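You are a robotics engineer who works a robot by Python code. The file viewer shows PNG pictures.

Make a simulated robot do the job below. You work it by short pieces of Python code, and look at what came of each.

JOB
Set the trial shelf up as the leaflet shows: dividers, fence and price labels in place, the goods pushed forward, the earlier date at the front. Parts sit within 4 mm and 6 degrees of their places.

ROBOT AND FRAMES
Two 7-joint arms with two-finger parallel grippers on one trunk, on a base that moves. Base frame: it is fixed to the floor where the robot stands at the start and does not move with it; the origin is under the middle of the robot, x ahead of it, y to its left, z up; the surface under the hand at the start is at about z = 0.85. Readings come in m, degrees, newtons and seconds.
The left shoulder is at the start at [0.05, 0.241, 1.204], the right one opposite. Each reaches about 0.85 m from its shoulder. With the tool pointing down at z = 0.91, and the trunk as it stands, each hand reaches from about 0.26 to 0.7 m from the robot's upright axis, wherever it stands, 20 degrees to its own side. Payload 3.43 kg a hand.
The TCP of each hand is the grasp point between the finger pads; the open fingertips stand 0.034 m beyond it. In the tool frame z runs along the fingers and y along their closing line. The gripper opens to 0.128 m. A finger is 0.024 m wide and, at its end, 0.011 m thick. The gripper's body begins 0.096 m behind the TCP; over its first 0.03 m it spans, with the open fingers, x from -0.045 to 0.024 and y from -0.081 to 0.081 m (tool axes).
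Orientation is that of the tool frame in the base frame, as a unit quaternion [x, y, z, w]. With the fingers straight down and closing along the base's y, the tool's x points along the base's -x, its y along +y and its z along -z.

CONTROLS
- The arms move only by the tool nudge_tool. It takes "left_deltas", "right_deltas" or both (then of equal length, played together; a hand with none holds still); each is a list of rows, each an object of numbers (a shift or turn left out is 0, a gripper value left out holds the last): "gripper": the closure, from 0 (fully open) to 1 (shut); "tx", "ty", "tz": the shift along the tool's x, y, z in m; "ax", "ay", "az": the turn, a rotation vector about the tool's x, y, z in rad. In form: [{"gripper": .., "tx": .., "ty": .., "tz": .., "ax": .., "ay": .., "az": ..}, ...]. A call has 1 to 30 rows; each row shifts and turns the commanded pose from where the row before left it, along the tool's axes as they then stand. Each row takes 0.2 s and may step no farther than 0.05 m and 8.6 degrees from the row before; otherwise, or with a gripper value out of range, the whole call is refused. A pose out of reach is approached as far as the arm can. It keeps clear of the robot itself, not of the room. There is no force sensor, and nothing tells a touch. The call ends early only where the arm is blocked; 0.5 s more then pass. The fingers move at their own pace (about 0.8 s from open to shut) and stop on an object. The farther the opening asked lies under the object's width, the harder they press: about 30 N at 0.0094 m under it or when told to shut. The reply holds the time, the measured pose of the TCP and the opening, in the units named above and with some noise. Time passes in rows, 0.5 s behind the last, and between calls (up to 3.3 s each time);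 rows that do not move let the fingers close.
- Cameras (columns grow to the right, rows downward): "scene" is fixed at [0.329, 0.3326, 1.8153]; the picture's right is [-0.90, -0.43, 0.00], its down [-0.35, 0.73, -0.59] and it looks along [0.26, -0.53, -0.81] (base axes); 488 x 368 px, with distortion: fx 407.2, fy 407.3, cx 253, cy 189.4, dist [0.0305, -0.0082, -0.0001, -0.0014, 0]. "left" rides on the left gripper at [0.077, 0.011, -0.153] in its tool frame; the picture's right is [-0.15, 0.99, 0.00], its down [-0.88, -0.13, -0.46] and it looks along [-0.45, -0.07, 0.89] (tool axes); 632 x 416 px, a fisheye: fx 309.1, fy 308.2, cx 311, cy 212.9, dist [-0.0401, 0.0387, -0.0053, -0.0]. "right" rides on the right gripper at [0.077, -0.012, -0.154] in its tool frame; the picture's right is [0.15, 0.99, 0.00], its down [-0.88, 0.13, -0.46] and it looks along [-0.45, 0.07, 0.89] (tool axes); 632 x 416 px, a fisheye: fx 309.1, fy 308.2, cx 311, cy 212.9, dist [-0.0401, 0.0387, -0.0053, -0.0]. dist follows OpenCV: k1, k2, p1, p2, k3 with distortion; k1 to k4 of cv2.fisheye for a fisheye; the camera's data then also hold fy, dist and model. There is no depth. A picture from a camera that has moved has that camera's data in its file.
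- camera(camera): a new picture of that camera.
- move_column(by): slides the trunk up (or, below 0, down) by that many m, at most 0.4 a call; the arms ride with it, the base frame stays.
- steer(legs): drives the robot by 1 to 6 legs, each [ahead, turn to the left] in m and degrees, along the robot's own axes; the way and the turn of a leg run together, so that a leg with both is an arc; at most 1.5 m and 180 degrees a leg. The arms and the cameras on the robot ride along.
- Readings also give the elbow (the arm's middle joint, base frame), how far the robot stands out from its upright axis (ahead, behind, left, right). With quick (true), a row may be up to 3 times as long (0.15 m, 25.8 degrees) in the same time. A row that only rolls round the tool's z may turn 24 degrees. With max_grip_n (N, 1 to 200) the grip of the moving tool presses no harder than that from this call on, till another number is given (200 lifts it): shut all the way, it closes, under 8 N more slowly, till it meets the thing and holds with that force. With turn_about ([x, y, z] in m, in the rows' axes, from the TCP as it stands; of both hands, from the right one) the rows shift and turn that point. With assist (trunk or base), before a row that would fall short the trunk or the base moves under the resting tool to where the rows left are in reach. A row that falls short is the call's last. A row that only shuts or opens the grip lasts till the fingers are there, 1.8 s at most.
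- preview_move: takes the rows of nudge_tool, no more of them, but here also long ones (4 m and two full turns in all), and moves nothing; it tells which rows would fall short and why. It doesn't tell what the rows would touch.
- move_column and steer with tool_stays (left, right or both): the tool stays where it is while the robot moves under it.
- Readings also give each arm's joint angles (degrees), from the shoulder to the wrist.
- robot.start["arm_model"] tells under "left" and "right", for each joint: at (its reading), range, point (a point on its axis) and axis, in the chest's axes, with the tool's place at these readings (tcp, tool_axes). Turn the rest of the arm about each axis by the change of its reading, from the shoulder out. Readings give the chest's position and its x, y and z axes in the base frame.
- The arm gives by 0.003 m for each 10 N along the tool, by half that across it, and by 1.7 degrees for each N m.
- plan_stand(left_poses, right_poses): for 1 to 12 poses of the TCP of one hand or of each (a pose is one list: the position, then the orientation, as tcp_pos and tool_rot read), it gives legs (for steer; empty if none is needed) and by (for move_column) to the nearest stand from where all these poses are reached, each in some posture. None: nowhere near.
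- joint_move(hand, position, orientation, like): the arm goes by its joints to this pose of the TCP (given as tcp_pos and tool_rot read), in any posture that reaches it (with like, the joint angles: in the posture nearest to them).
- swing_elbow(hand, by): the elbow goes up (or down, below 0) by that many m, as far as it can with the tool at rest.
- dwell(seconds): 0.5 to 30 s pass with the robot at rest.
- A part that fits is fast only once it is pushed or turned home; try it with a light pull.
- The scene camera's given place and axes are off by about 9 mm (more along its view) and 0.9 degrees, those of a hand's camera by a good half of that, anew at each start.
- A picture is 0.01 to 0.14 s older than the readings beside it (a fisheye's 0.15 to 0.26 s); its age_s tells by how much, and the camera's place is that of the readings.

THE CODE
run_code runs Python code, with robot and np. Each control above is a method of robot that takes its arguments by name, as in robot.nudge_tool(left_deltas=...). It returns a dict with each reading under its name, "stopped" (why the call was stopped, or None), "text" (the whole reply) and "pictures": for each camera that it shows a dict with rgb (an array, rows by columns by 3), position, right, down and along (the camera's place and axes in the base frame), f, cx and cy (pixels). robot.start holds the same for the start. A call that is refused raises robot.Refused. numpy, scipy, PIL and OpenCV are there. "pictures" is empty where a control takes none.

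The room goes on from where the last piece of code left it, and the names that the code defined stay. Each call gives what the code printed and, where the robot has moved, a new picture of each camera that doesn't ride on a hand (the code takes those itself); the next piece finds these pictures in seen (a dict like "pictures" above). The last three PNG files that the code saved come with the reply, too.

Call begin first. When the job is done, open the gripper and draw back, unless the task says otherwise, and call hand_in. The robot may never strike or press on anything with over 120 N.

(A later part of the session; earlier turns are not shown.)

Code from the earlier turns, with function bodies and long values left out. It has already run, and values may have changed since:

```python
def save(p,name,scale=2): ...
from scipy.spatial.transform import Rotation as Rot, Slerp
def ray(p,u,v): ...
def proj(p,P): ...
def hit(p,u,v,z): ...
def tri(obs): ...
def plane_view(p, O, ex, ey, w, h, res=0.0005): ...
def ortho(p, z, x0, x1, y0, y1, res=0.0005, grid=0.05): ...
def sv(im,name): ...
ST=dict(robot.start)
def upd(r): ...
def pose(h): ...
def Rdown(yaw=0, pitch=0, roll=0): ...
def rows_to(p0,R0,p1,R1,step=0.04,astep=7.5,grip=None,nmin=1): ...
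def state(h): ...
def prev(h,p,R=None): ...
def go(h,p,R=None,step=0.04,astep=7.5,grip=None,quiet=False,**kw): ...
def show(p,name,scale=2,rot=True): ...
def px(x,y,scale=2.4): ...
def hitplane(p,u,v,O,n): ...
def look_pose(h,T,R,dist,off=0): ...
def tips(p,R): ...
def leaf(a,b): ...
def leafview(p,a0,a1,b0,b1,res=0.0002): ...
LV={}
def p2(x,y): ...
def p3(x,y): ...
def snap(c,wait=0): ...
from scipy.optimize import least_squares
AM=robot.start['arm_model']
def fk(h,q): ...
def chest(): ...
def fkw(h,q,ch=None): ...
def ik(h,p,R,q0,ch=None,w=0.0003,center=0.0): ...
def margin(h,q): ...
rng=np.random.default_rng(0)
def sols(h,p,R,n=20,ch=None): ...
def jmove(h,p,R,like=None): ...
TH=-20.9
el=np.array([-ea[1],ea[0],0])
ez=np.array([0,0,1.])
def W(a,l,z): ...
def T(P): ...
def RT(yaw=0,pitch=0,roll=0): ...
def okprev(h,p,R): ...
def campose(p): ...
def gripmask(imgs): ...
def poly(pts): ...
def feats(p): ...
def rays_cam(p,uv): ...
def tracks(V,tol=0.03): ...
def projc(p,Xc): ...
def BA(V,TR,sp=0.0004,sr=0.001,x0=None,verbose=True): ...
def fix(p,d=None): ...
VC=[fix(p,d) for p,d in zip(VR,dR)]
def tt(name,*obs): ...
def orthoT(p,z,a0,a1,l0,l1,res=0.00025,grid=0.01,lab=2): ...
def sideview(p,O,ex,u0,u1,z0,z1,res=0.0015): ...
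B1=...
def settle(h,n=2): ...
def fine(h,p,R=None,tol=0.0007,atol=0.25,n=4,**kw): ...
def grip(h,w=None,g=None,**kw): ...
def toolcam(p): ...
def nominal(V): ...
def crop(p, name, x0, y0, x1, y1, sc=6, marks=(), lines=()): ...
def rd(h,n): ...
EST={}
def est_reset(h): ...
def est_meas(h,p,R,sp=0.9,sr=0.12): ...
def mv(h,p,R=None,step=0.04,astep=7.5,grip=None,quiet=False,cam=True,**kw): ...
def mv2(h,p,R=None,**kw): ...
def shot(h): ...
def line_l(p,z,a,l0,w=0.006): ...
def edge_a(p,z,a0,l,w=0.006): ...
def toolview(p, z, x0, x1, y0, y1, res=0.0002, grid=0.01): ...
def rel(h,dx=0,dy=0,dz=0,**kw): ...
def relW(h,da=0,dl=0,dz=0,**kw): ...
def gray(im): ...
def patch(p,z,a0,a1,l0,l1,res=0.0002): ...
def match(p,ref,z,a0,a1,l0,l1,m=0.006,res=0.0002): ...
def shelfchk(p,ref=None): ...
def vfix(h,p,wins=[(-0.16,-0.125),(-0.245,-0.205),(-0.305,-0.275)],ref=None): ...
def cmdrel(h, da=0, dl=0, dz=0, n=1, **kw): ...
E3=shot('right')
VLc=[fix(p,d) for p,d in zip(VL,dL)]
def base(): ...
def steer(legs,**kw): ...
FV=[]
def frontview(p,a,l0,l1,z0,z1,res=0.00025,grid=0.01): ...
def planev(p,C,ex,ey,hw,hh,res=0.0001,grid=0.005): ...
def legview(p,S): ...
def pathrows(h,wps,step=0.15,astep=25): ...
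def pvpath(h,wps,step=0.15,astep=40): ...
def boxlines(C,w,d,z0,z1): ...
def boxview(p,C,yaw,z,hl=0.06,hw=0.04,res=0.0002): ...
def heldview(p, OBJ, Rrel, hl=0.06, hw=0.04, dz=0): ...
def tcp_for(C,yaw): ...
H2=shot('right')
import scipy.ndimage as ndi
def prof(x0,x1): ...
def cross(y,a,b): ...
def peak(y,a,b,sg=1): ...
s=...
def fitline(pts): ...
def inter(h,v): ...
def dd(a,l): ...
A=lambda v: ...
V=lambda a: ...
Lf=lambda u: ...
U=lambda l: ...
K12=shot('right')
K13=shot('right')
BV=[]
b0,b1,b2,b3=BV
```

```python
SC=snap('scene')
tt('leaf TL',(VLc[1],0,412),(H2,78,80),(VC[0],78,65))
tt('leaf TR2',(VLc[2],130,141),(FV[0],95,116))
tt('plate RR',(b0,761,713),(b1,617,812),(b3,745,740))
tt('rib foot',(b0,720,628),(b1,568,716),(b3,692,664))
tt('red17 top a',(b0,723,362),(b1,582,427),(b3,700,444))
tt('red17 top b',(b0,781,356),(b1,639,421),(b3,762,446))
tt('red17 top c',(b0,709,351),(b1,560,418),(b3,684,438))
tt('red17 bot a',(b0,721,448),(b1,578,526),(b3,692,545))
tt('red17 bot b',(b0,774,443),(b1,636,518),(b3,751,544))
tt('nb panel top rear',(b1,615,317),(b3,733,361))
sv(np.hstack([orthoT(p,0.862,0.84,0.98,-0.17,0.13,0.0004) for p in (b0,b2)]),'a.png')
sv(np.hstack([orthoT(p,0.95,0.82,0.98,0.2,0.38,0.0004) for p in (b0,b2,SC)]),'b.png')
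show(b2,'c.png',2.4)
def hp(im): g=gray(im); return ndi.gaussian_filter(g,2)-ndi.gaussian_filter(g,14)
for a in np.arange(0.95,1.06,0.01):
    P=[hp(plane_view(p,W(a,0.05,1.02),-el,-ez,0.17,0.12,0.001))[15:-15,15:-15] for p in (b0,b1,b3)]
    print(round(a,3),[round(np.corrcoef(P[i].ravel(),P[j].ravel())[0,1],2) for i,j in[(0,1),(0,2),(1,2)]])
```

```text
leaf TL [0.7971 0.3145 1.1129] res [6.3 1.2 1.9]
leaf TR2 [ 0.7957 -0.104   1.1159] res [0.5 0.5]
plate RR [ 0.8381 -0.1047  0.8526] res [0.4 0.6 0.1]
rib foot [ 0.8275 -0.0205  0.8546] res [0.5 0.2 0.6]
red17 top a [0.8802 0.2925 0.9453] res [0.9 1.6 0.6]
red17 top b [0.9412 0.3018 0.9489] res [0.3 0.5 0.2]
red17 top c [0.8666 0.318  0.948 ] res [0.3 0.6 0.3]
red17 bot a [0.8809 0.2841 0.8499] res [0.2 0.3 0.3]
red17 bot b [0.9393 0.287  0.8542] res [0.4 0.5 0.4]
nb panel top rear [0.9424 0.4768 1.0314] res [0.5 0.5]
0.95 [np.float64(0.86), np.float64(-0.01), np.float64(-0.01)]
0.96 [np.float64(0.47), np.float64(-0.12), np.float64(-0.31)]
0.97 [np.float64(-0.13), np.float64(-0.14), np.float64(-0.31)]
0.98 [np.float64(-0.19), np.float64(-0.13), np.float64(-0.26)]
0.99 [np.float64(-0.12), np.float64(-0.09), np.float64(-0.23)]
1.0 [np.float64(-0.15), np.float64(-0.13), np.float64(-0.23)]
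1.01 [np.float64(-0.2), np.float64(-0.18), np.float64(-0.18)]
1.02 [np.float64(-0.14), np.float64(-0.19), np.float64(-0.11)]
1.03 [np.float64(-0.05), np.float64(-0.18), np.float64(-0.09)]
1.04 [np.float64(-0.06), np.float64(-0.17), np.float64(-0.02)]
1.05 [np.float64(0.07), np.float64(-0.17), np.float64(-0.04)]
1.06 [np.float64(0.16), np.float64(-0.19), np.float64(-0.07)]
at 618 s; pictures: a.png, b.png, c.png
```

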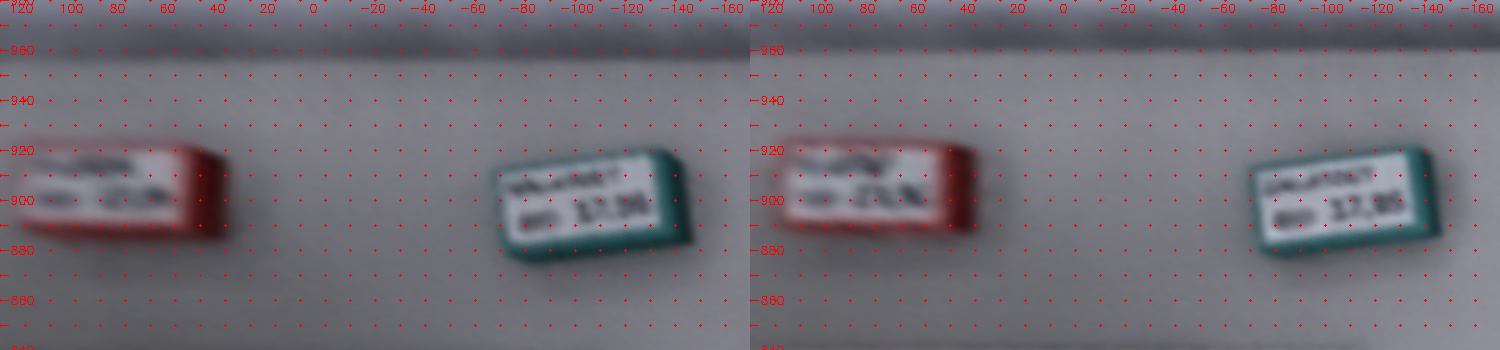

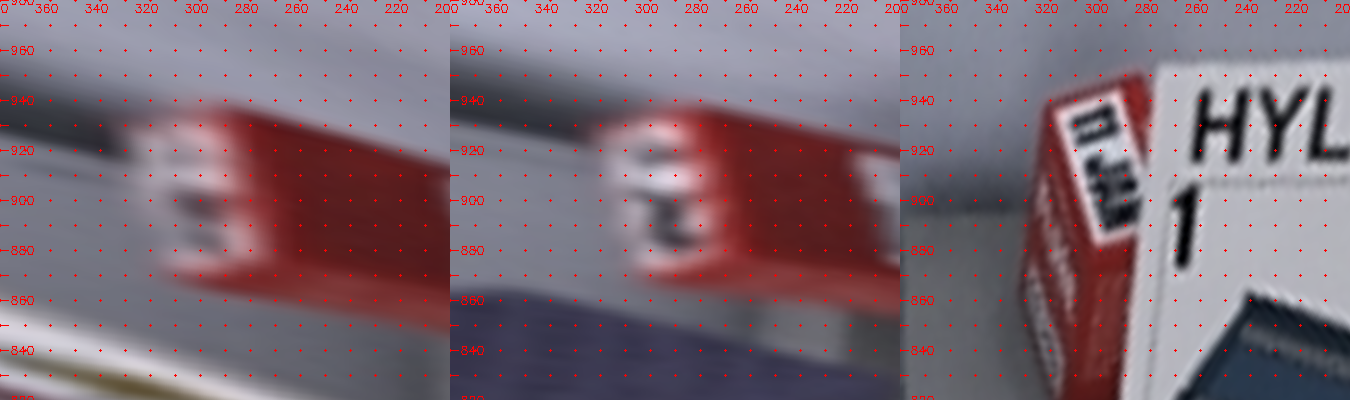

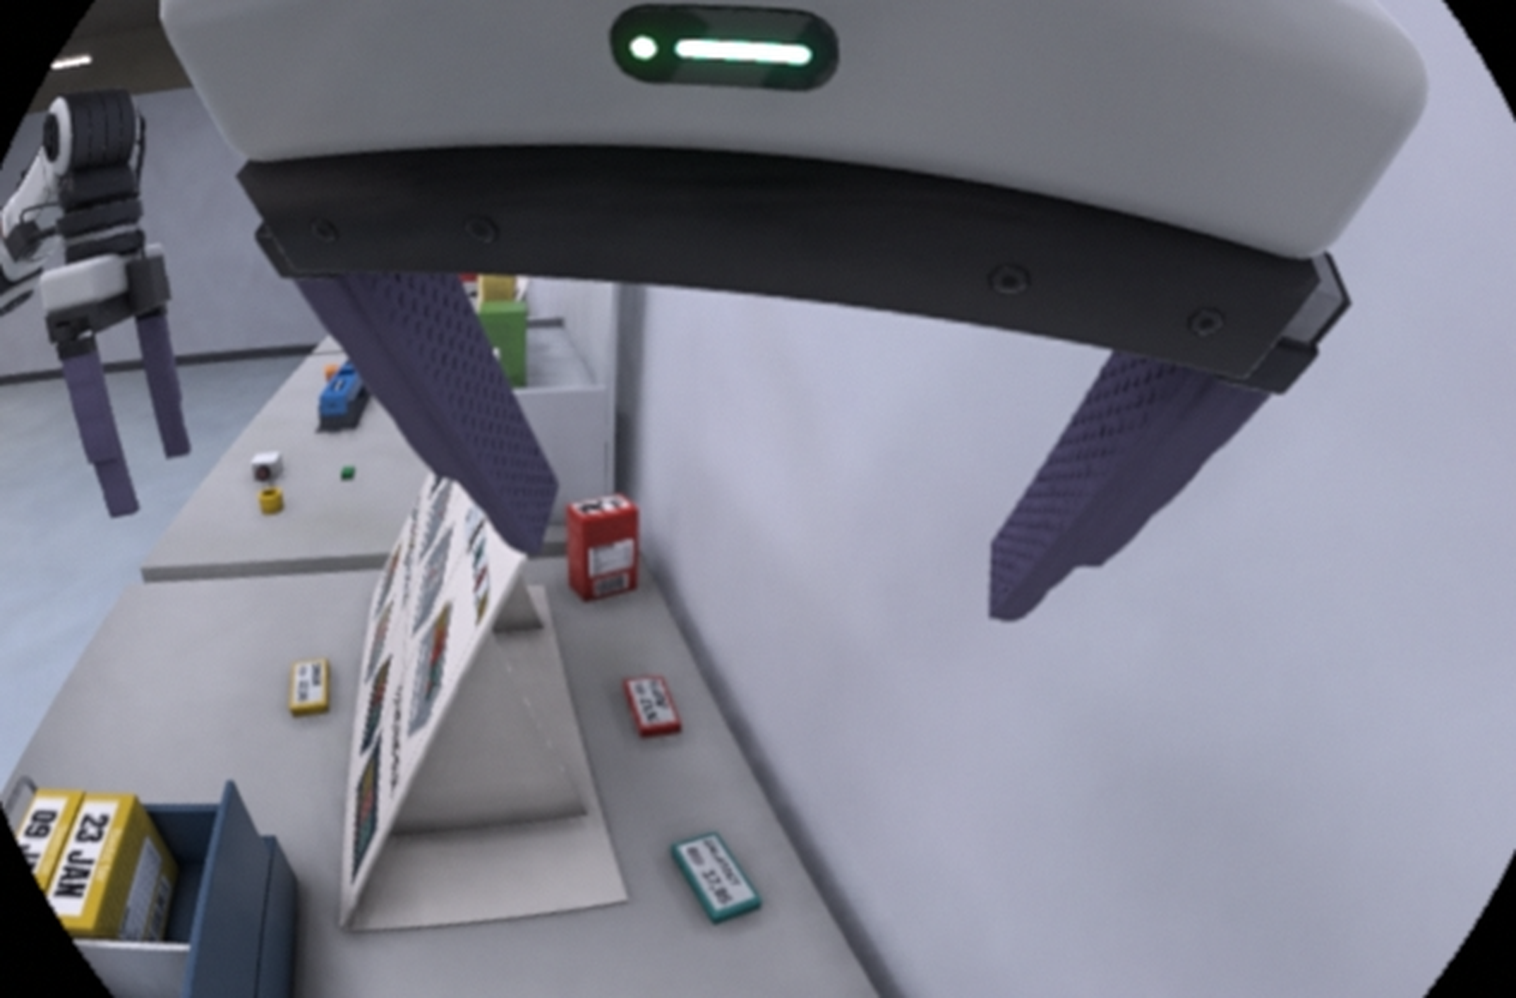

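```python
def hp2(im,s1=3,s2=22): g=gray(im); return ndi.gaussian_filter(g,s1)-ndi.gaussian_filter(g,s2)
def wallp(p,a): return plane_view(p,W(a,0.0,1.06),-el,-ez,0.26,0.17,0.001)
sv(np.vstack([np.hstack([np.clip(128+25*hp2(wallp(p,a)),0,255).astype(np.uint8) for p in (b0,b1,b2,b3)]) for a in (0.97,1.0)]).repeat(1,0),'a.png')
for a in np.arange(0.95,1.05,0.005):
    P=[hp2(wallp(p,a))[10:130,110:250] for p in (b0,b1,b2,b3)]
    print(round(a,3),[round(float(np.corrcoef(P[i].ravel(),P[j].ravel())[0,1]),2) for i,j in[(0,1),(0,2),(1,2),(1,3),(2,3),(0,3)]])
tc=toolcam(E3)
for xy in [(300,270),(1245,375),(240,175),(1320,280)]:
    d=ray(tc,*px(*xy)); print(xy,'z=-.096',tc['position']+d*(-0.096-tc['position'][2])/d[2],'x=.024',tc['position']+d*(0.024-tc['position'][0])/d[0])
for xy in [(160,30),(1427,80)]:
    d=ray(tc,*px(*xy)); print(xy,'x=.024',tc['position']+d*(0.024-tc['position'][0])/d[0])
```

```text
0.95 [0.04, 0.19, 0.03, 0.06, -0.04, 0.23]
0.955 [0.05, 0.17, -0.0, 0.1, -0.01, 0.29]
0.96 [0.07, 0.19, -0.01, 0.15, -0.0, 0.35]
0.965 [0.08, 0.24, -0.0, 0.21, -0.02, 0.39]
0.97 [0.1, 0.3, 0.04, 0.27, -0.02, 0.41]
0.975 [0.11, 0.35, 0.08, 0.35, -0.01, 0.4]
0.98 [0.13, 0.4, 0.09, 0.42, 0.03, 0.39]
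0.985 [0.15, 0.4, 0.09, 0.49, 0.06, 0.39]
0.99 [0.16, 0.35, 0.07, 0.54, 0.07, 0.42]
0.995 [0.18, 0.3, 0.04, 0.56, 0.09, 0.47]
1.0 [0.2, 0.25, -0.01, 0.57, 0.1, 0.54]
1.005 [0.22, 0.2, -0.06, 0.55, 0.08, 0.59]
1.01 [0.24, 0.16, -0.11, 0.51, 0.0, 0.63]
1.015 [0.27, 0.11, -0.17, 0.47, -0.07, 0.65]
1.02 [0.3, 0.04, -0.22, 0.43, -0.13, 0.64]
1.025 [0.34, -0.02, -0.26, 0.39, -0.17, 0.61]
1.03 [0.38, -0.07, -0.28, 0.34, -0.18, 0.57]
1.035 [0.38, -0.08, -0.27, 0.25, -0.14, 0.53]
1.04 [0.37, -0.08, -0.24, 0.16, -0.07, 0.49]
1.045 [0.35, -0.09, -0.21, 0.1, 0.02, 0.47]
1.05 [0.33, -0.13, -0.24, 0.05, 0.01, 0.47]
(300, 270) z=-.096 [ 0.0196  0.0666 -0.096 ] x=.024 [ 0.024   0.0607 -0.1009]
(1245, 375) z=-.096 [ 0.0189 -0.0655 -0.096 ] x=.024 [ 0.024  -0.0608 -0.1016]
(240, 175) z=-.096 [-0.0049  0.0996 -0.096 ] x=.024 [ 0.024   0.0609 -0.1186]
(1320, 280) z=-.096 [-0.0056 -0.088  -0.096 ] x=.024 [ 0.024  -0.0608 -0.119 ]
(160, 30) x=.024 [ 0.024   0.0607 -0.1404]
(1427, 80) x=.024 [ 0.024  -0.0576 -0.1441]
at 618 s; pictures: a.png
```

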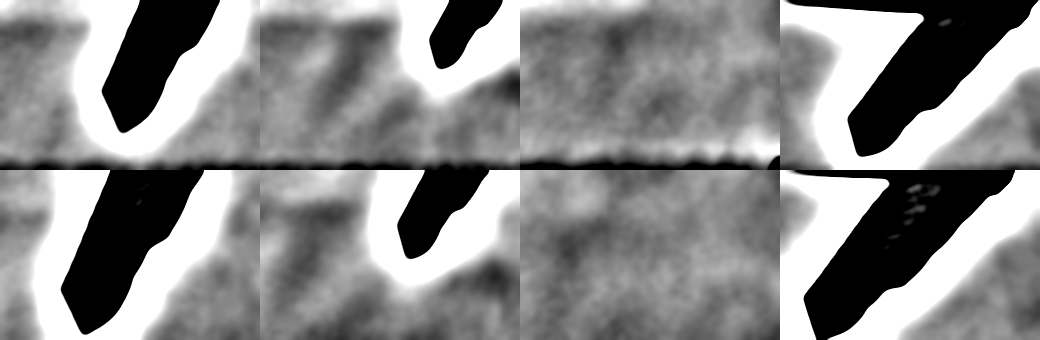

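```python
wp=[(W(0.5,-0.62,1.1),RT(0,15)),(W(0.25,-0.80,1.05),RT(0,30)),(W(0.2,-0.80,0.85),RT(10,40))]
if pvpath('right',wp,0.1,20):
    for p,R in wp: mv('right',p,R,quiet=True)
    U1=shot('right'); show(U1,'a.png',2.4); print(ST['right_joint angles'])
    sv(orthoT(U1,0.0,0.2,1.15,-1.1,0.5,0.0012,0.05,2),'b.png')
```

```text
[4, 8, 11] right hand would fall short: row 8, 9, 10, 11 (row 8: joint 2, 6 at its end (1 is at the shoulder); short by 0.029 m and 1.0 degrees; another posture of the arm reaches the last pose; with assist the robot looks for a place from which the rows are in reach)
at 618 s; pictures: scene
```

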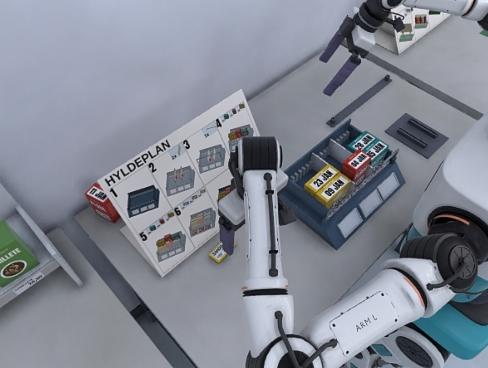

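```python
mv('right',W(0.55,-0.5,1.12),RT(0,15),quiet=True)
mv('left',W(0.55,0.05,1.12),RT(0,15),quiet=True)
a,l,hd=steer([[-0.33,0]])
wp=[(W(0.22,-0.55,1.0),RT(5,30)),(W(0.22,-0.55,0.8),RT(15,40))]
if pvpath('right',wp,0.1,20):
    for p,R in wp: mv('right',p,R,quiet=True)
    mv('right',p,R); U1=shot('right'); show(U1,'a.png',2.4); print(ST['right_joint angles'])
    sv(orthoT(U1,0.0,0.2,1.15,-1.1,0.5,0.0012,0.05,2),'b.png')
```

```text
base a,l [-0.1891 -0.2251] head 0.4 chest [-0.1855 -0.2239  1.1989] chest head 0.4 out [0.431, 0.28, 0.57, 0.583]
[2, 4] every row is in reach
right est [ 0.2203 -0.5499  0.7998] err [ 0.3  0.1 -0.2] [-0.04  0.11 -0.03] read [ 1.1 -0.  -1.2] w 0.128
[63.6, 81.5, -112.2, 122.4, 4.3, -31.1, 78.6]
at 630 s; pictures: scene, a.png, b.png
```

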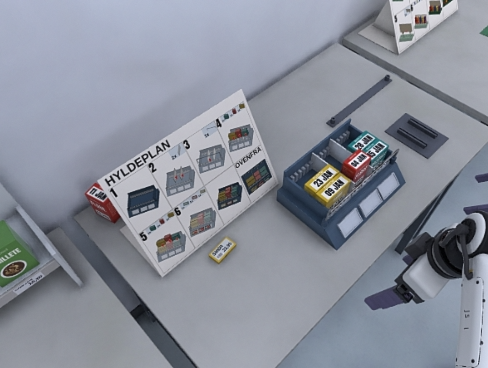

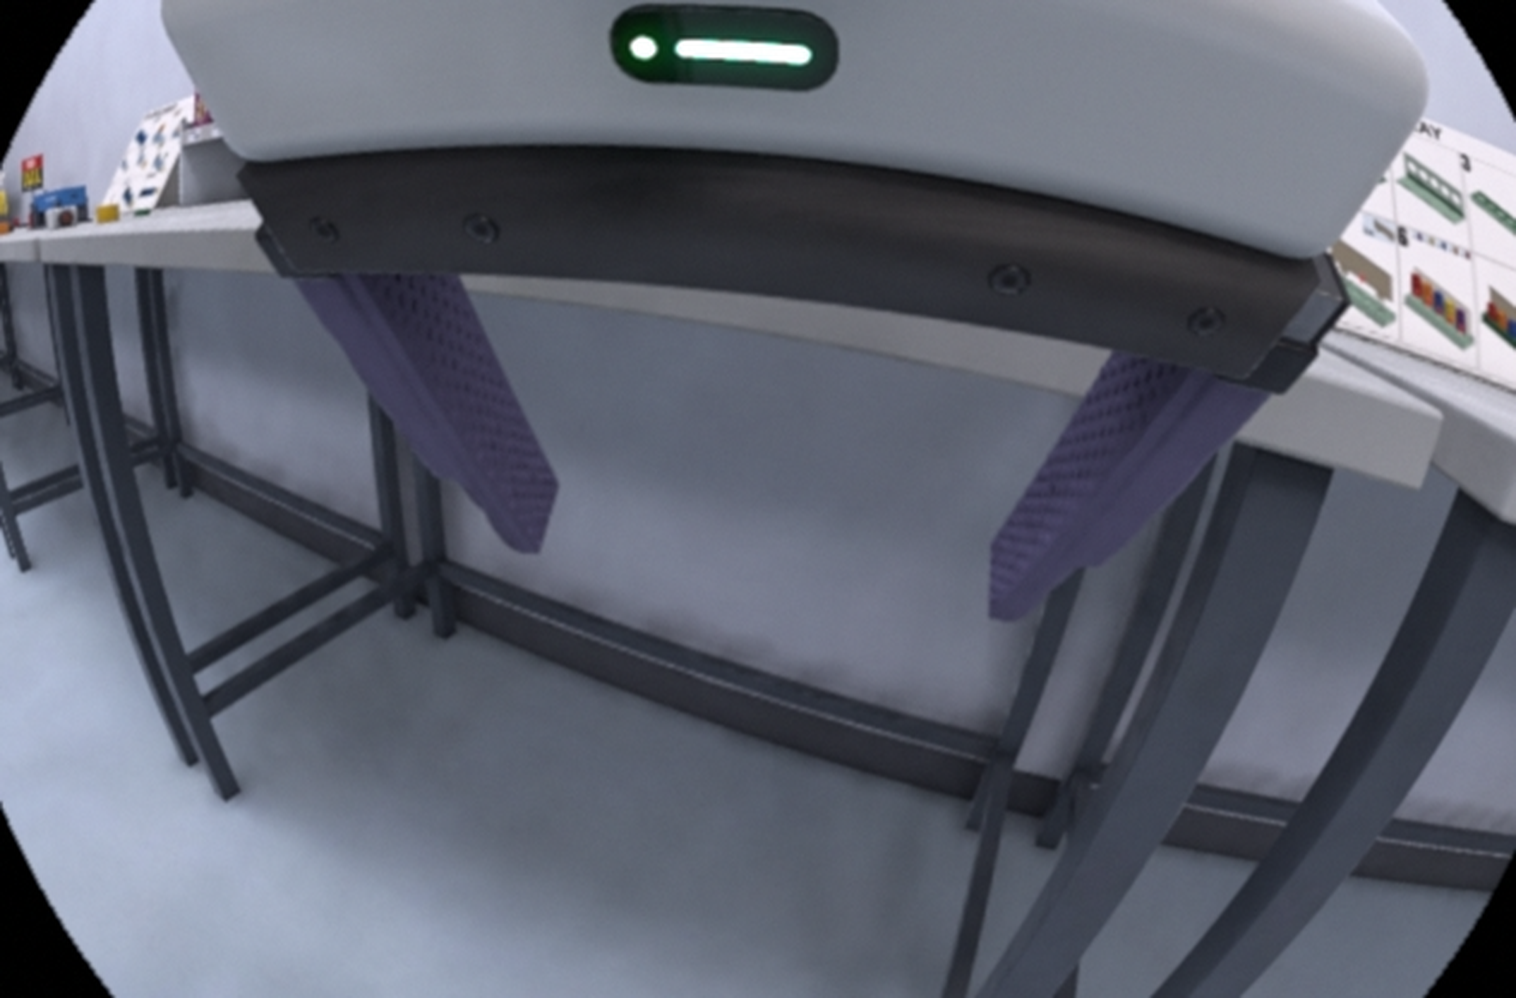

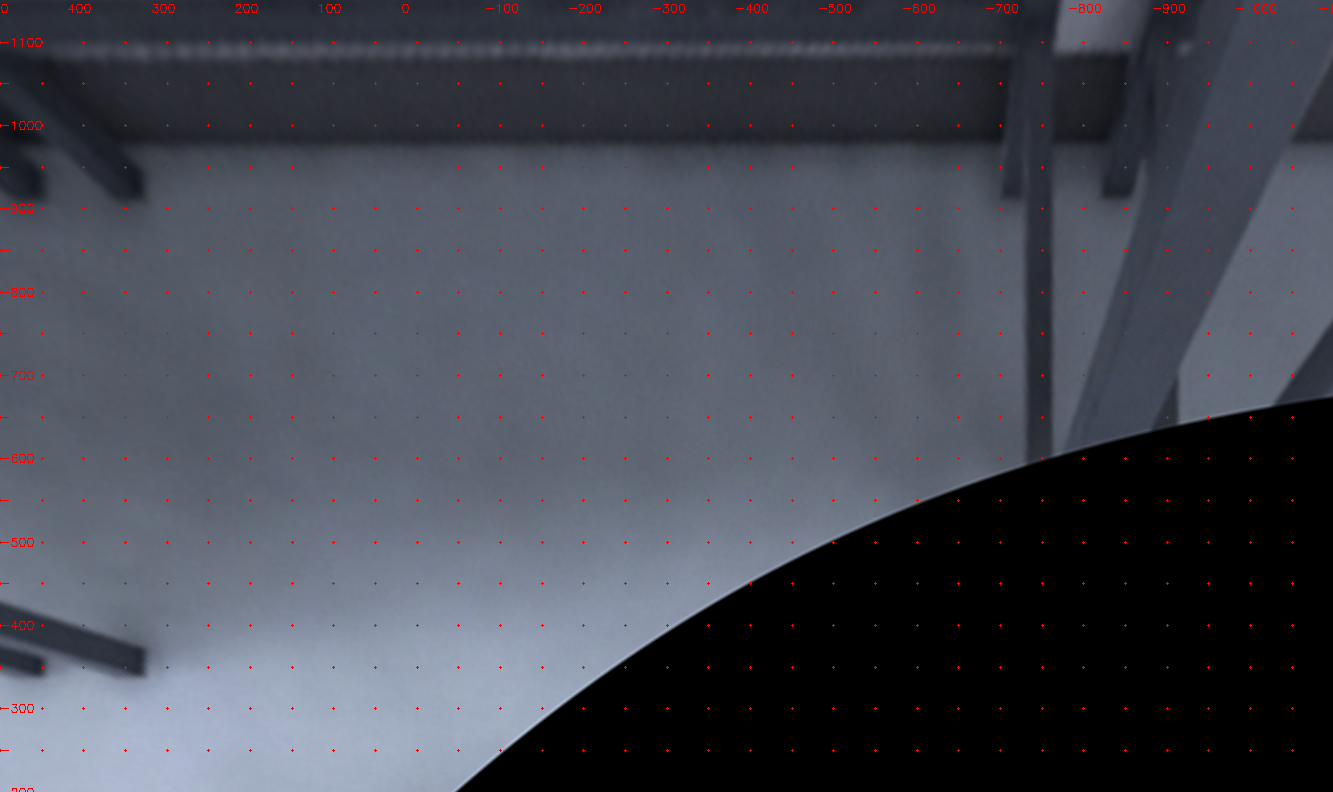

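```python
for p,R in [(W(0.2,-0.55,1.0),RT(5,30)),(W(0.22,-0.5,1.12),RT(0,15))]: mv('right',p,R,quiet=True)
print('wheel',hit(B1,*px(620,878),0.1), hit(VC[14],*p2(708,35),0.1))
from scipy.spatial import cKDTree
pts=[]
for l_ in np.arange(-0.105,0.318,0.005):
    for t_ in np.linspace(0,1,60): pts.append(W(0.647+t_*0.15,l_,0.852+t_*0.265))
for l_ in (-0.0205,0.232):
    for t_ in np.linspace(0,1,50):
        for s_ in np.linspace(0,1,12): 
            a0=0.647+t_*0.13; a1=0.828-t_*0.045; pts.append(W(a0+s_*(a1-a0),l_,0.852+t_*0.23))
LEAF=cKDTree(np.array(pts))
def boxd(P,lo,hi): Q=T(P); return np.linalg.norm(np.maximum(np.maximum(np.array(lo)-Q,Q-np.array(hi)),0),axis=-1)
def spheres(h,p,R,elb=None,w=0.06):
    S=[]; wr=p+R.apply([0,0,-0.236]); sy=1 if h=='left' else -1
    if elb is not None:
        for t_ in np.linspace(0,1,20): S.append(('forearm',wr+t_*(elb-wr),0.041+0.012*t_))
    S.append(('wrist',wr,0.058))
    for z in (-0.21,-0.19,-0.17): S.append(('flange',p+R.apply([0,0,z]),0.047))
    for x in (-0.024,0.024):
        for y in np.linspace(-0.068,0.068,7):
            for z in (-0.096,-0.12,-0.15): S.append(('body',p+R.apply([x,y,z]),0.001))
    for z in (-0.096,-0.12,-0.15):
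        for y in (-0.025,0.025): S.append(('body',p+R.apply([-0.046,y,z]),0.001))
    S.append(('cam',p+R.apply([0.09,0.012*sy,-0.175]),0.038))
    for y in (-1,1):
        for x in (-0.012,0.012):
            for z,th in [(0.034,0.011),(-0.01,0.018),(-0.05,0.021),(-0.09,0.022)]: S.append(('finger',p+R.apply([x,y*(w/2+th),z]),0.001))
    return S
def clear(h,p,R,elb=None,w=0.06,verbose=False):
    S=spheres(h,p,R,elb,w); C=np.array([s_[1] for s_ in S]); r=np.array([s_[2] for s_ in S]); N=np.array([s_[0] for s_ in S])
    D={'leaf':LEAF.query(C)[0]-r,'wall':0.98-T(C)[:,0]-r,'nb':np.minimum(boxd(C,[0.66,0.47,0.8],[0.98,1.2,1.04]),boxd(C,[0.66,0.53,0.8],[0.98,1.2,1.25]))-r,'shelf':boxd(C,[0.39,-0.38,0.8],[0.612,-0.06,1.0])-r}
    return {k:(round(float(d.min())*1000),str(N[d.argmin()])) for k,d in D.items()}
def chest_at(a,l,hd,z=1.228): return W(a,l,z),Rot.from_euler('z',TH+hd,degrees=True).as_matrix()
def swivels(h,p,R,ch,q0,n=9):
    out=[]; rg=np.array(AM[h]['range'])
    for dz in np.linspace(-0.05,0.25,n):
        def f(q):
            pp,RR,P=fkw(h,q,ch); return np.r_[(pp-p)*100,(RR*R.inv()).as_rotvec()*30,0.0003*(q-q0),(P[3][2]-ch[0][2]-dz)*1.5]
        r=least_squares(f,np.clip(q0,rg[:,0]+3.1,rg[:,1]-3.1),bounds=(rg[:,0]+3,rg[:,1]-3),max_nfev=60); q=r.x
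        if np.linalg.norm(r.fun[:6])<0.2 and not(out and np.abs(out[-1]-q).max()<3):
            out.append(q); e=fkw(h,q,ch)[2][3]; print('  ',np.round(q),'elb',np.round(T(e),3),clear(h,p,R,e))
    return out
q0=np.array([110,80,-105,50,100,-90,0.])
for st,tgt in [((0.10,0.12,-60),(W(.903,.296,.966),RT(-81))),((0.11,0.1,-90),(W(.888,.08,.887),RT(-93))),((0.105,0.05,-75),(W(.888,.08,.887),RT(-93))),((0.10,0.0,-60),(W(.888,.08,.887),RT(-93)))]:
    print(st); _=swivels('left',*tgt,chest_at(*st),q0,7)
```

```text
wheel [-0.0256 -0.2107  0.1   ] [-0.0179 -0.1993  0.1   ]
(0.1, 0.12, -60)
   [ 145.   94. -144.   45.   87.  -88.  -68.] elb [0.606 0.345 1.212] {'leaf': (34, 'body'), 'wall': (5, 'body'), 'nb': (93, 'cam'), 'shelf': (398, 'body')}
   [  97.   92. -103.   45.   94.  -85.  -68.] elb [0.607 0.345 1.225] {'leaf': (34, 'body'), 'wall': (5, 'body'), 'nb': (93, 'cam'), 'shelf': (398, 'body')}
   [ 17.  94. -33.  45. 105. -81. -69.] elb [0.609 0.341 1.244] {'leaf': (34, 'body'), 'wall': (5, 'body'), 'nb': (93, 'cam'), 'shelf': (398, 'body')}
   [  0.  97. -25.  45. 113. -78. -70.] elb [0.61  0.336 1.257] {'leaf': (34, 'body'), 'wall': (5, 'body'), 'nb': (93, 'cam'), 'shelf': (398, 'body')}
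   [-12. 101. -24.  45. 124. -74. -72.] elb [0.613 0.326 1.275] {'leaf': (34, 'body'), 'wall': (5, 'body'), 'nb': (93, 'cam'), 'shelf': (398, 'body')}
   [-30. 111. -32.  45. 153. -67. -81.] elb [0.62  0.289 1.305] {'leaf': (34, 'body'), 'wall': (5, 'body'), 'nb': (93, 'cam'), 'shelf': (398, 'body')}
   [-34. 113. -35.  45. 161. -65. -84.] elb [0.623 0.277 1.309] {'leaf': (34, 'body'), 'wall': (5, 'body'), 'nb': (93, 'cam'), 'shelf': (398, 'body')}
(0.11, 0.1, -90)
   [ 106.  124. -110.   60.   86.  -80.  -65.] elb [0.618 0.201 1.178] {'leaf': (-21, 'forearm'), 'wall': (22, 'body'), 'nb': (253, 'forearm'), 'shelf': (238, 'body')}
   [  87.  120. -113.   60.  105.  -69.  -66.] elb [0.628 0.19  1.227] {'leaf': (-5, 'forearm'), 'wall': (22, 'body'), 'nb': (264, 'cam'), 'shelf': (238, 'body')}
   [  62.  115. -113.   60.  130.  -57.  -73.] elb [0.64  0.155 1.275] {'leaf': (8, 'forearm'), 'wall': (22, 'body'), 'nb': (264, 'cam'), 'shelf': (238, 'body')}
   [  30.  110. -107.   60.  161.  -50.  -86.] elb [0.648 0.101 1.303] {'leaf': (16, 'forearm'), 'wall': (22, 'body'), 'nb': (264, 'cam'), 'shelf': (238, 'body')}
(0.105, 0.05, -75)
   [ 118.  109. -124.   60.   86.  -80.  -63.] elb [0.622 0.208 1.179] {'leaf': (-20, 'forearm'), 'wall': (22, 'body'), 'nb': (246, 'forearm'), 'shelf': (238, 'body')}
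   [  84.  104. -110.   60.  105.  -69.  -64.] elb [0.631 0.197 1.227] {'leaf': (-5, 'forearm'), 'wall': (22, 'body'), 'nb': (264, 'cam'), 'shelf': (238, 'body')}
   [ 33. 103. -80.  60. 127. -58. -70.] elb [0.641 0.166 1.271] {'leaf': (8, 'forearm'), 'wall': (22, 'body'), 'nb': (264, 'cam'), 'shelf': (238, 'body')}
   [-12. 107. -58.  60. 156. -50. -82.] elb [0.648 0.117 1.301] {'leaf': (16, 'forearm'), 'wall': (22, 'body'), 'nb': (264, 'cam'), 'shelf': (238, 'body')}
   [-18. 109. -56.  60. 161. -49. -85.] elb [0.649 0.107 1.303] {'leaf': (16, 'forearm'), 'wall': (22, 'body'), 'nb': (264, 'cam'), 'shelf': (238, 'body')}
(0.1, 0.0, -60)
   [ 30.  82. -41.  53.  92. -77. -66.] elb [0.618 0.196 1.189] {'leaf': (-17, 'forearm'), 'wall': (22, 'body'), 'nb': (262, 'forearm'), 'shelf': (238, 'body')}
   [ 102.   83. -130.   53.  109.  -69.  -68.] elb [0.625 0.184 1.226] {'leaf': (-5, 'forearm'), 'wall': (22, 'body'), 'nb': (264, 'cam'), 'shelf': (238, 'body')}
   [ 112.   82. -144.   53.  113.  -67.  -68.] elb [0.627 0.18  1.234] {'leaf': (-3, 'forearm'), 'wall': (22, 'body'), 'nb': (264, 'cam'), 'shelf': (238, 'body')}
at 635 s; pictures: scene
```

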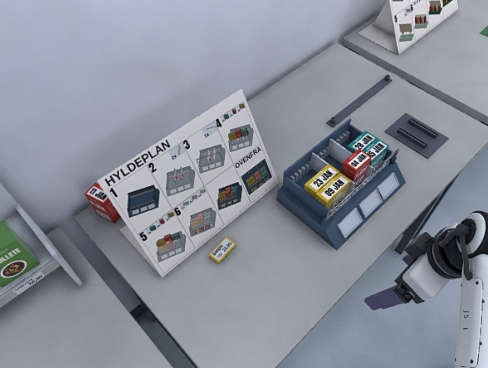

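```python
a,l,hd=base(); print(T(pose('left')[0]),T(pose('right')[0]),T(np.array(ST['left_elbow'])),T(np.array(ST['right_elbow'])))
def driveto(a1,l1,hd1,back=False):
    a,l,hd=base(); d=np.hypot(a1-a,l1-l); th=np.degrees(np.arctan2(l1-l,a1-a))
    if back: th=(th+360)%360-180; d=-d
    wrap=lambda x:(x+180)%360-180
    a,l,hd=steer([[0,wrap(th-hd)]])
    d=(a1-a)*np.cos(np.radians(hd))+(l1-l)*np.sin(np.radians(hd))
    a,l,hd=steer([[d,0]])
    return steer([[0,wrap(hd1-hd)]])
a,l,hd=driveto(0.095,0.12,-60)
print(T(pose('left')[0]),T(pose('right')[0]),ST['left_joint angles'],ST['trunk travel left (down, up)'])
SC=snap('scene'); save(SC,'a.png',3)
```

```text
base a,l [-0.1891 -0.2251] head 0.4 chest [-0.185  -0.2247  1.1922] chest head 0.4 out [0.431, 0.28, 0.569, 0.579]
[0.2231 0.0434 1.1213] [ 0.2201 -0.4986  1.1217] [-0.0009  0.2859  1.274 ] [ 0.0125 -0.7362  1.2394]
base a,l [-0.1891 -0.2251] head 0.4 chest [-0.185  -0.2247  1.1922] chest head 0.4 out [0.431, 0.28, 0.569, 0.579]
base a,l [-0.1859 -0.2207] head 51.0 chest [-0.185  -0.2247  1.1922] chest head 50.8 out [0.431, 0.28, 0.569, 0.579]
base a,l [0.0928 0.1174] head 51.3 chest [0.0927 0.1195 1.1935] chest head 51.22 out [0.431, 0.28, 0.569, 0.579]
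base a,l [0.0925 0.1202] head -59.0 chest [0.0925 0.1191 1.1935] chest head -58.81 out [0.431, 0.28, 0.569, 0.579]
[ 0.5317 -0.0942  1.1212] [ 0.0647 -0.3704  1.1217] [119.3, 62.8, -92.2, 120.2, 101.3, -95.8, 56.9] [-0.365, 0.036]
at 646 s; pictures: scene, a.png
```

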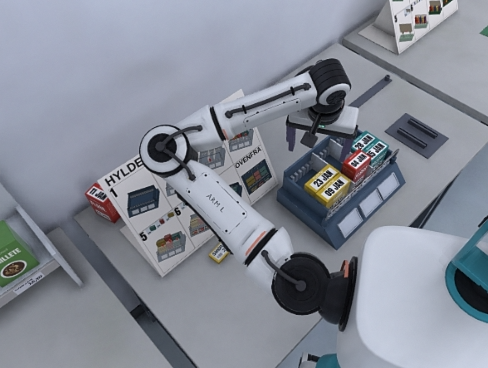

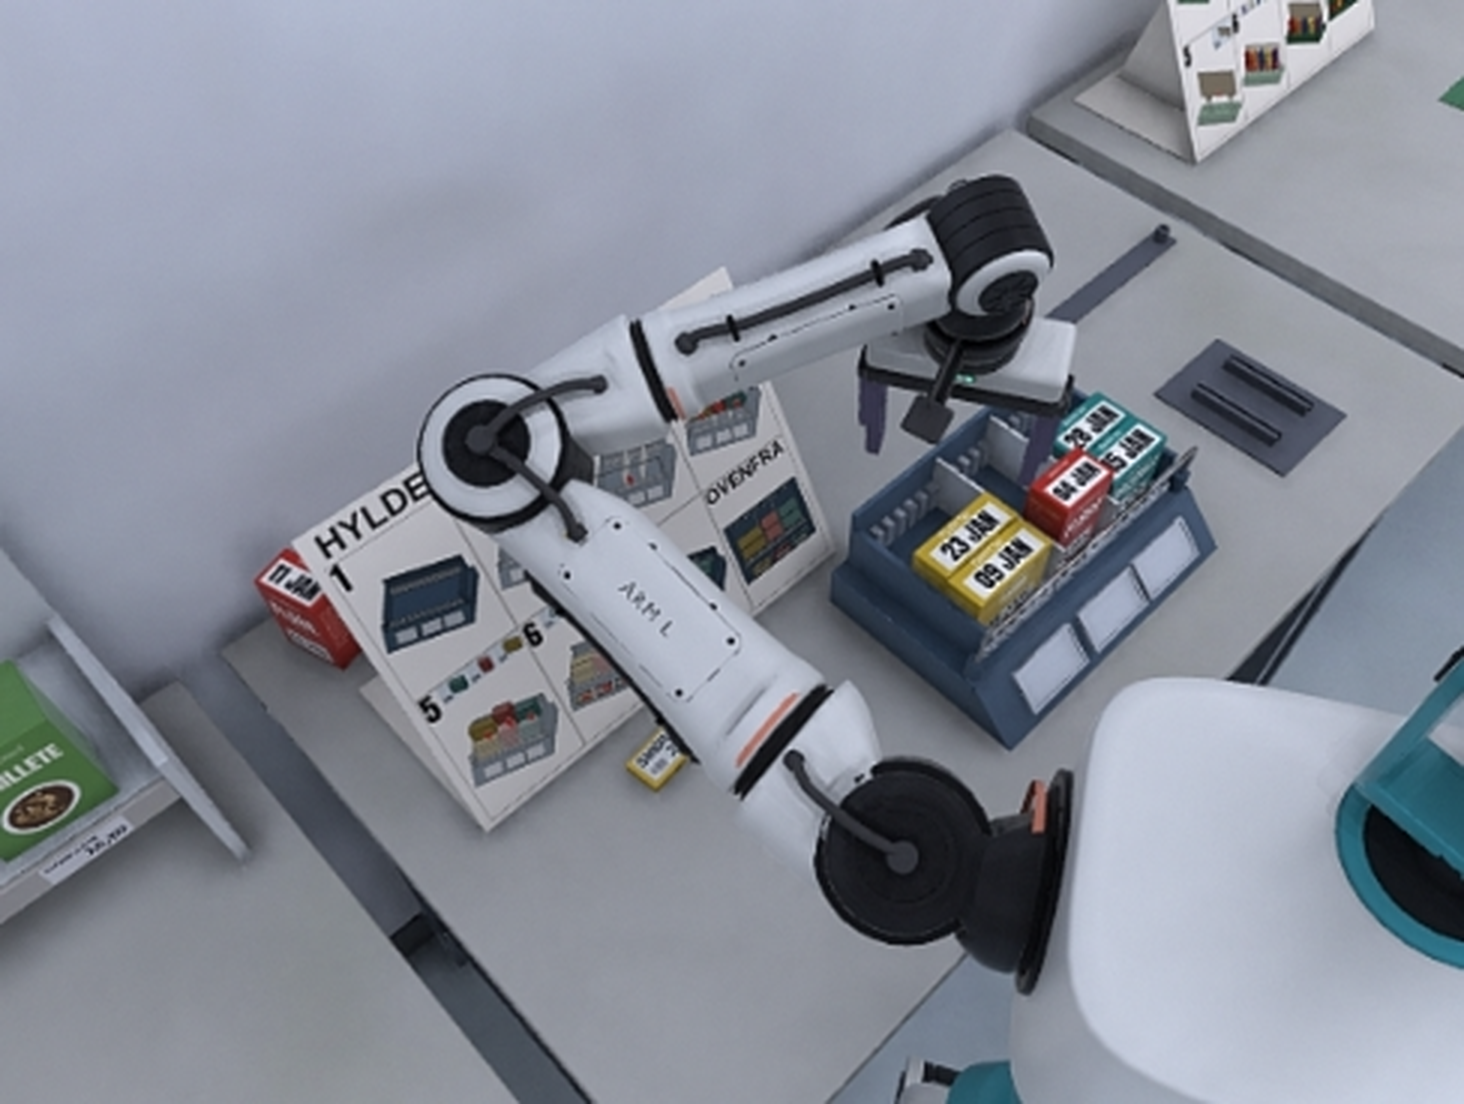

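```python
r=upd(robot.move_column(by=0.034)); print(r['stopped'],ST['chest position']); est_reset('left'); est_reset('right')
wp=[(W(0.62,0.05,1.19),RT(-75,5)),(W(0.75,0.28,1.19),RT(-81)),(W(.86,.296,1.175),RT(-81)),(W(.893,.296,1.12),RT(-81)),(W(.90,.296,1.0),RT(-81)),(W(.90,.296,.966),RT(-81))]
def rep(h,w=None):
    p,R=EST[h][:2]; e=np.array(ST[h+'_elbow']); c=clear(h,p,R,e,ST[h+'_grip_width']); print('   tcp',np.round(T(p),4),'elb',np.round(T(e),3),'j',ST[h+'_joint angles'],'chest z',ST['chest position'][2],c); return c
if pvpath('left',wp,0.05,10):
    grip('left',w=0.09)
    for p,R in wp[:3]: mv('left',p,R,step=0.03,quiet=True); rep('left')
    Q1=shot('left'); show(Q1,'a.png',2.4); sv(boxview(Q1,(0.903,0.296),-81,0.95,0.06,0.06),'b.png')
```

```text
None [0.1301, 0.0769, 1.2275]
[4, 10, 13, 15, 18, 19] left hand would fall short: row 5, 6, 7, 8, 9, 10 (row 5: joint 1, 6 at its end (1 is at the shoulder); short by 0.025 m and 1.0 degrees; another posture of the arm reaches the last pose; with assist the robot looks for a place from which the rows are in reach)
at 648 s; pictures: scene
```

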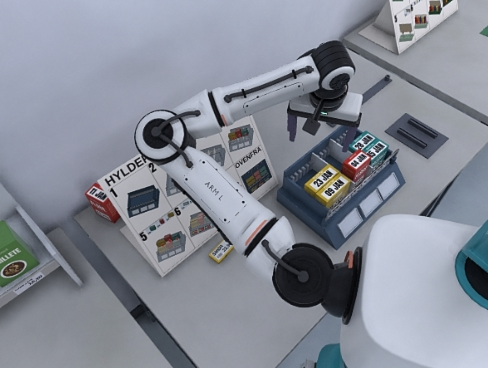

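```python
def allsw(h,p,R,ch,n=24):
    rg=np.array(AM[h]['range']); out=[]
    for i in range(n):
        def f(q):
            pp,RR,P=fkw(h,q,ch); return np.r_[(pp-p)*100,(RR*R.inv()).as_rotvec()*30,0.15*((q-rg.mean(1))/(rg[:,1]-rg[:,0])*2)**3,(P[3][2]-ch[0][2]-0.3)*2]
        r=least_squares(f,rng.uniform(rg[:,0]+4,rg[:,1]-4),bounds=(rg[:,0]+3,rg[:,1]-3),max_nfev=80); q=r.x
        if np.linalg.norm(r.fun[:6])<0.3 and not any(np.abs(q-o).max()<10 for o in out): out.append(q)
    for q in out:
        e=fkw(h,q,ch)[2][3]; print('  ',np.round(q),'m %.0f'%margin(h,q),np.round(T(e),3),clear(h,p,R,e)['leaf'])
    return out
print('hover'); _=allsw('left',W(.86,.296,1.175),RT(-81),chest())
print('grasp'); _=allsw('left',W(.90,.296,.966),RT(-81),chest())
print('label'); _=allsw('left',W(.895,.08,.887),RT(-93),chest_at(0.105,0.08,-80))
print('label flipped'); _=allsw('left',W(.895,.08,.887),RT(87),chest_at(0.105,0.08,-80))
```

```text
hover
   [-18. 135. -56.  49.  -7.  84.  92.] m 12 [0.562 0.256 1.422] (31, 'finger')
   [152.  41. 112.  49.  13.  85.  83.] m 18 [0.57  0.218 1.42 ] (31, 'finger')
   [ 145.   39.  104.   49. -154.  -87. -102.] m 10 [0.577 0.195 1.411] (31, 'finger')
   [ -9. 130. -45.  49. 155. -86. -81.] m 9 [0.559 0.29  1.412] (31, 'finger')
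   [167.  49. 132.  47. 161. -86. -83.] m 3 [0.563 0.278 1.413] (31, 'finger')
grasp
   [  93.   89. -100.   43.   95.  -85.  -69.] m 30 [0.604 0.34  1.225] (31, 'body')
   [-39. 113. -29.  43. 159. -67. -83.] m 5 [0.617 0.279 1.303] (31, 'body')
   [129.  59. 137.  43.   9.  66.  86.] m 10 [0.624 0.237 1.307] (31, 'body')
   [ 123.   56.  131.   43. -158.  -67.  -99.] m 6 [0.627 0.218 1.302] (31, 'body')
   [ -56.  123.  -48.   43. -161.  -67.  -97.] m 3 [0.627 0.222 1.304] (31, 'body')
   [  93.   89. -100.   43.  -85.   85.  111.] m 30 [0.603 0.34  1.225] (31, 'body')
label
   [146.  69. 120.  58.   7.  50.  83.] m 24 [0.653 0.065 1.301] (19, 'forearm')
   [ -44.  113.  -59.   58. -161.  -51. -103.] m 3 [0.652 0.043 1.297] (18, 'forearm')
   [ -6. 107. -68.  58. 161. -51. -84.] m 3 [0.652 0.11  1.297] (18, 'forearm')
   [-63.  68.  60.  58.  85. -81. -64.] m 3 [0.627 0.205 1.174] (-20, 'forearm')
   [ 136.   67.  121.   58. -161.  -51. -103.] m 3 [0.652 0.043 1.297] (18, 'forearm')
label flipped
   [-24. 109. -62.  58.  -4.  50. -92.] m 38 [0.653 0.083 1.301] (19, 'forearm')
   [-63.  68.  59.  57.  85. -81. 116.] m 3 [0.627 0.205 1.174] (-20, 'forearm')
   [-63.  68.  59.  58. -95.  81. -64.] m 3 [0.627 0.205 1.174] (-20, 'forearm')
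   [ -6. 107. -68.  58. 161. -51.  96.] m 3 [0.652 0.11  1.297] (18, 'forearm')
   [147.  69. 120.  58.   6.  50. -97.] m 23 [0.653 0.065 1.301] (19, 'forearm')
   [ -44.  113.  -59.   58. -161.  -51.   77.] m 3 [0.652 0.043 1.297] (18, 'forearm')
   [ 135.   67.  121.   58. -160.  -51.   76.] m 4 [0.652 0.042 1.297] (18, 'forearm')
at 648 s; pictures: none, as the robot has not moved
```

```python
p1,R1=W(0.55,-0.18,1.22),RT(-62,18)
if okprev('left',p1,R1): mv('left',p1,R1,quiet=True); rep('left')
qa=np.array(ST['left_joint angles'])
for nm,q0 in [('A',[-18,130,-56,70,-7,84,92]),('B',[152,41,112,70,13,85,83])]:
    pt,Rt=W(0.72,0.0,1.21),RT(-70,12)
    qb,e=ik('left',pt,Rt,q0,center=0.1); print(nm,np.round(qb),e,margin('left',qb))
    for t_ in np.linspace(0,1,9):
        pp,RR,P=fkw('left',qa+t_*(qb-qa)); print('   ',np.round(T(pp),2),'wr',np.round(T(P[5]),2),'elb',np.round(T(P[3]),2),{k:v[0] for k,v in clear('left',pp,RR,P[3],0.128).items()})
```

```text
tcp [ 0.5491 -0.1798  1.2204] elb [0.612 0.149 1.338] j [120.0, 48.0, -89.4, 98.5, 100.1, -97.4, 48.6] chest z 1.2276 {'leaf': (203, 'finger'), 'wall': (315, 'forearm'), 'nb': (341, 'forearm'), 'shelf': (183, 'finger')}
A [ -2. 134.  -1.  90. -43.  75. 167.] 0.0005554021980459171 4.534480356216136
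    [ 0.55 -0.18  1.22] wr [ 0.52 -0.12  1.44] elb [0.61 0.15 1.34] {'leaf': 194, 'wall': 316, 'nb': 342, 'shelf': 183}
    [ 0.65 -0.24  1.22] wr [ 0.6  -0.09  1.4 ] elb [0.63 0.19 1.28] {'leaf': 142, 'wall': 265, 'nb': 293, 'shelf': 179}
    [ 0.78 -0.22  1.24] wr [ 0.67 -0.04  1.35] elb [0.63 0.24 1.23] {'leaf': 88, 'wall': 148, 'nb': 239, 'shelf': 222}
    [ 0.87 -0.15  1.29] wr [0.72 0.03 1.31] elb [0.62 0.3  1.22] {'leaf': 113, 'wall': 48, 'nb': 183, 'shelf': 223}
    [ 0.89 -0.09  1.34] wr [0.75 0.1  1.31] elb [0.6  0.35 1.24] {'leaf': 99, 'wall': 13, 'nb': 139, 'shelf': 251}
    [ 0.85 -0.06  1.37] wr [0.76 0.15 1.33] elb [0.58 0.38 1.28] {'leaf': 109, 'wall': 45, 'nb': 122, 'shelf': 282}
    [ 0.79 -0.07  1.34] wr [0.75 0.16 1.37] elb [0.55 0.38 1.33] {'leaf': 131, 'wall': 110, 'nb': 147, 'shelf': 310}
    [ 0.74 -0.05  1.26] wr [0.73 0.12 1.42] elb [0.54 0.35 1.39] {'leaf': 97, 'wall': 156, 'nb': 205, 'shelf': 253}
    [0.72 0.   1.21] wr [0.7  0.05 1.44] elb [0.53 0.29 1.44] {'leaf': 57, 'wall': 179, 'nb': 278, 'shelf': 181}
B [139.  -9. 110.  90.  53.  82.  99.] 0.002153378416018736 13.59144008654391
    [ 0.55 -0.18  1.22] wr [ 0.52 -0.12  1.44] elb [0.61 0.15 1.34] {'leaf': 194, 'wall': 316, 'nb': 342, 'shelf': 183}
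    [ 0.42 -0.25  1.45] wr [ 0.44 -0.05  1.56] elb [0.59 0.12 1.37] {'leaf': 270, 'wall': 334, 'nb': 375, 'shelf': 358}
    [ 0.28 -0.13  1.7 ] wr [0.4  0.07 1.64] elb [0.57 0.11 1.39] {'leaf': 302, 'wall': 355, 'nb': 403, 'shelf': 372}
    [0.26 0.15 1.84] wr [0.41 0.18 1.66] elb [0.55 0.09 1.41] {'leaf': 332, 'wall': 377, 'nb': 430, 'shelf': 386}
    [0.39 0.42 1.82] wr [0.46 0.27 1.64] elb [0.53 0.07 1.43] {'leaf': 360, 'wall': 401, 'nb': 438, 'shelf': 396}
    [0.61 0.53 1.67] wr [0.55 0.31 1.6 ] elb [0.5  0.06 1.44] {'leaf': 386, 'wall': 319, 'nb': 321, 'shelf': 404}
    [0.8  0.43 1.47] wr [0.64 0.27 1.55] elb [0.47 0.04 1.45] {'leaf': 292, 'wall': 147, 'nb': 174, 'shelf': 409}
    [0.84 0.21 1.31] wr [0.7  0.18 1.49] elb [0.44 0.02 1.46] {'leaf': 118, 'wall': 69, 'nb': 271, 'shelf': 386}
    [ 0.72 -0.    1.21] wr [0.7  0.05 1.44] elb [0.41 0.01 1.46] {'leaf': 57, 'wall': 179, 'nb': 386, 'shelf': 181}
at 650 s; pictures: scene
```

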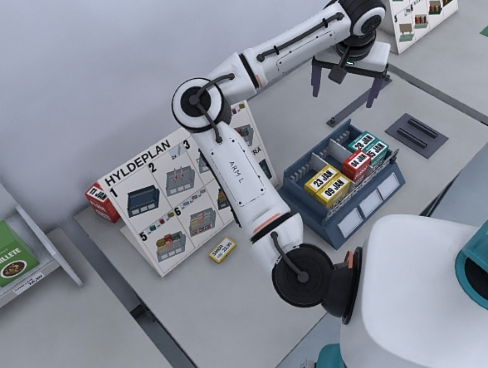

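```python
wp=[(W(0.6,-0.08,1.1),RT(-70,8)),(W(0.64,0.15,1.06),RT(-81)),(W(0.68,0.365,1.05),RT(-81)),(W(.78,.365,1.05),RT(-81)),(W(.875,.36,1.05),RT(-81)),(W(.893,.30,1.03),RT(-81)),(W(.90,.296,1.0),RT(-81)),(W(.90,.296,.966),RT(-81))]
for p,R in wp: print(np.round(T(p),3),clear('left',p,R,None,0.085))
if pvpath('left',wp,0.05,10):
    grip('left',w=0.085)
    for p,R in wp[:4]: mv('left',p,R,step=0.03,quiet=True); rep('left')
    Q1=shot('left'); show(Q1,'a.png',2.4); sv(boxview(Q1,(0.903,0.296),-81,0.95,0.06,0.06),'b.png')
```

```text
[ 0.6  -0.08  1.1 ] {'leaf': (98, 'finger'), 'wall': (312, 'body'), 'nb': (461, 'cam'), 'shelf': (64, 'finger')}
[0.64 0.15 1.06] {'leaf': (43, 'finger'), 'wall': (268, 'body'), 'nb': (252, 'cam'), 'shelf': (191, 'finger')}
[0.68  0.365 1.05 ] {'leaf': (46, 'finger'), 'wall': (228, 'body'), 'nb': (36, 'cam'), 'shelf': (404, 'finger')}
[0.78  0.365 1.05 ] {'leaf': (30, 'finger'), 'wall': (128, 'body'), 'nb': (36, 'cam'), 'shelf': (421, 'finger')}
[0.875 0.36  1.05 ] {'leaf': (32, 'finger'), 'wall': (33, 'body'), 'nb': (41, 'cam'), 'shelf': (451, 'finger')}
[0.893 0.3   1.03 ] {'leaf': (26, 'body'), 'wall': (15, 'body'), 'nb': (101, 'cam'), 'shelf': (407, 'finger')}
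[0.9   0.296 1.   ] {'leaf': (31, 'body'), 'wall': (8, 'body'), 'nb': (105, 'cam'), 'shelf': (403, 'body')}
[0.9   0.296 0.966] {'leaf': (31, 'body'), 'wall': (8, 'body'), 'nb': (93, 'cam'), 'shelf': (396, 'body')}
[4, 9, 14, 16, 18, 20, 21, 22] every row is in reach
grip 0.0867 
   tcp [ 0.6003 -0.0806  1.0999] elb [0.629 0.243 1.273] j [110.2, 69.0, -93.9, 111.0, 98.0, -94.5, 31.1] chest z 1.2267 {'leaf': (97, 'finger'), 'wall': (298, 'forearm'), 'nb': (237, 'forearm'), 'shelf': (63, 'finger')}
   tcp [0.6413 0.151  1.0592] elb [0.543 0.417 1.198] j [107.9, 108.0, -89.1, 122.4, 95.4, -108.1, -7.0] chest z 1.2233 {'leaf': (42, 'finger'), 'wall': (266, 'body'), 'nb': (110, 'forearm'), 'shelf': (192, 'finger')}
   tcp [0.6805 0.3647 1.0509] elb [0.415 0.495 1.235] j [87.4, 135.5, -77.9, 106.7, 94.6, -99.4, -50.4] chest z 1.2228 {'leaf': (46, 'finger'), 'wall': (228, 'body'), 'nb': (37, 'cam'), 'shelf': (404, 'finger')}
   tcp [0.7794 0.3657 1.0509] elb [0.499 0.457 1.245] j [83.2, 119.0, -76.2, 82.0, 92.0, -98.2, -58.8] chest z 1.2228 {'leaf': (31, 'finger'), 'wall': (129, 'body'), 'nb': (36, 'cam'), 'shelf': (421, 'finger')}
at 663 s; pictures: scene, a.png, b.png
```

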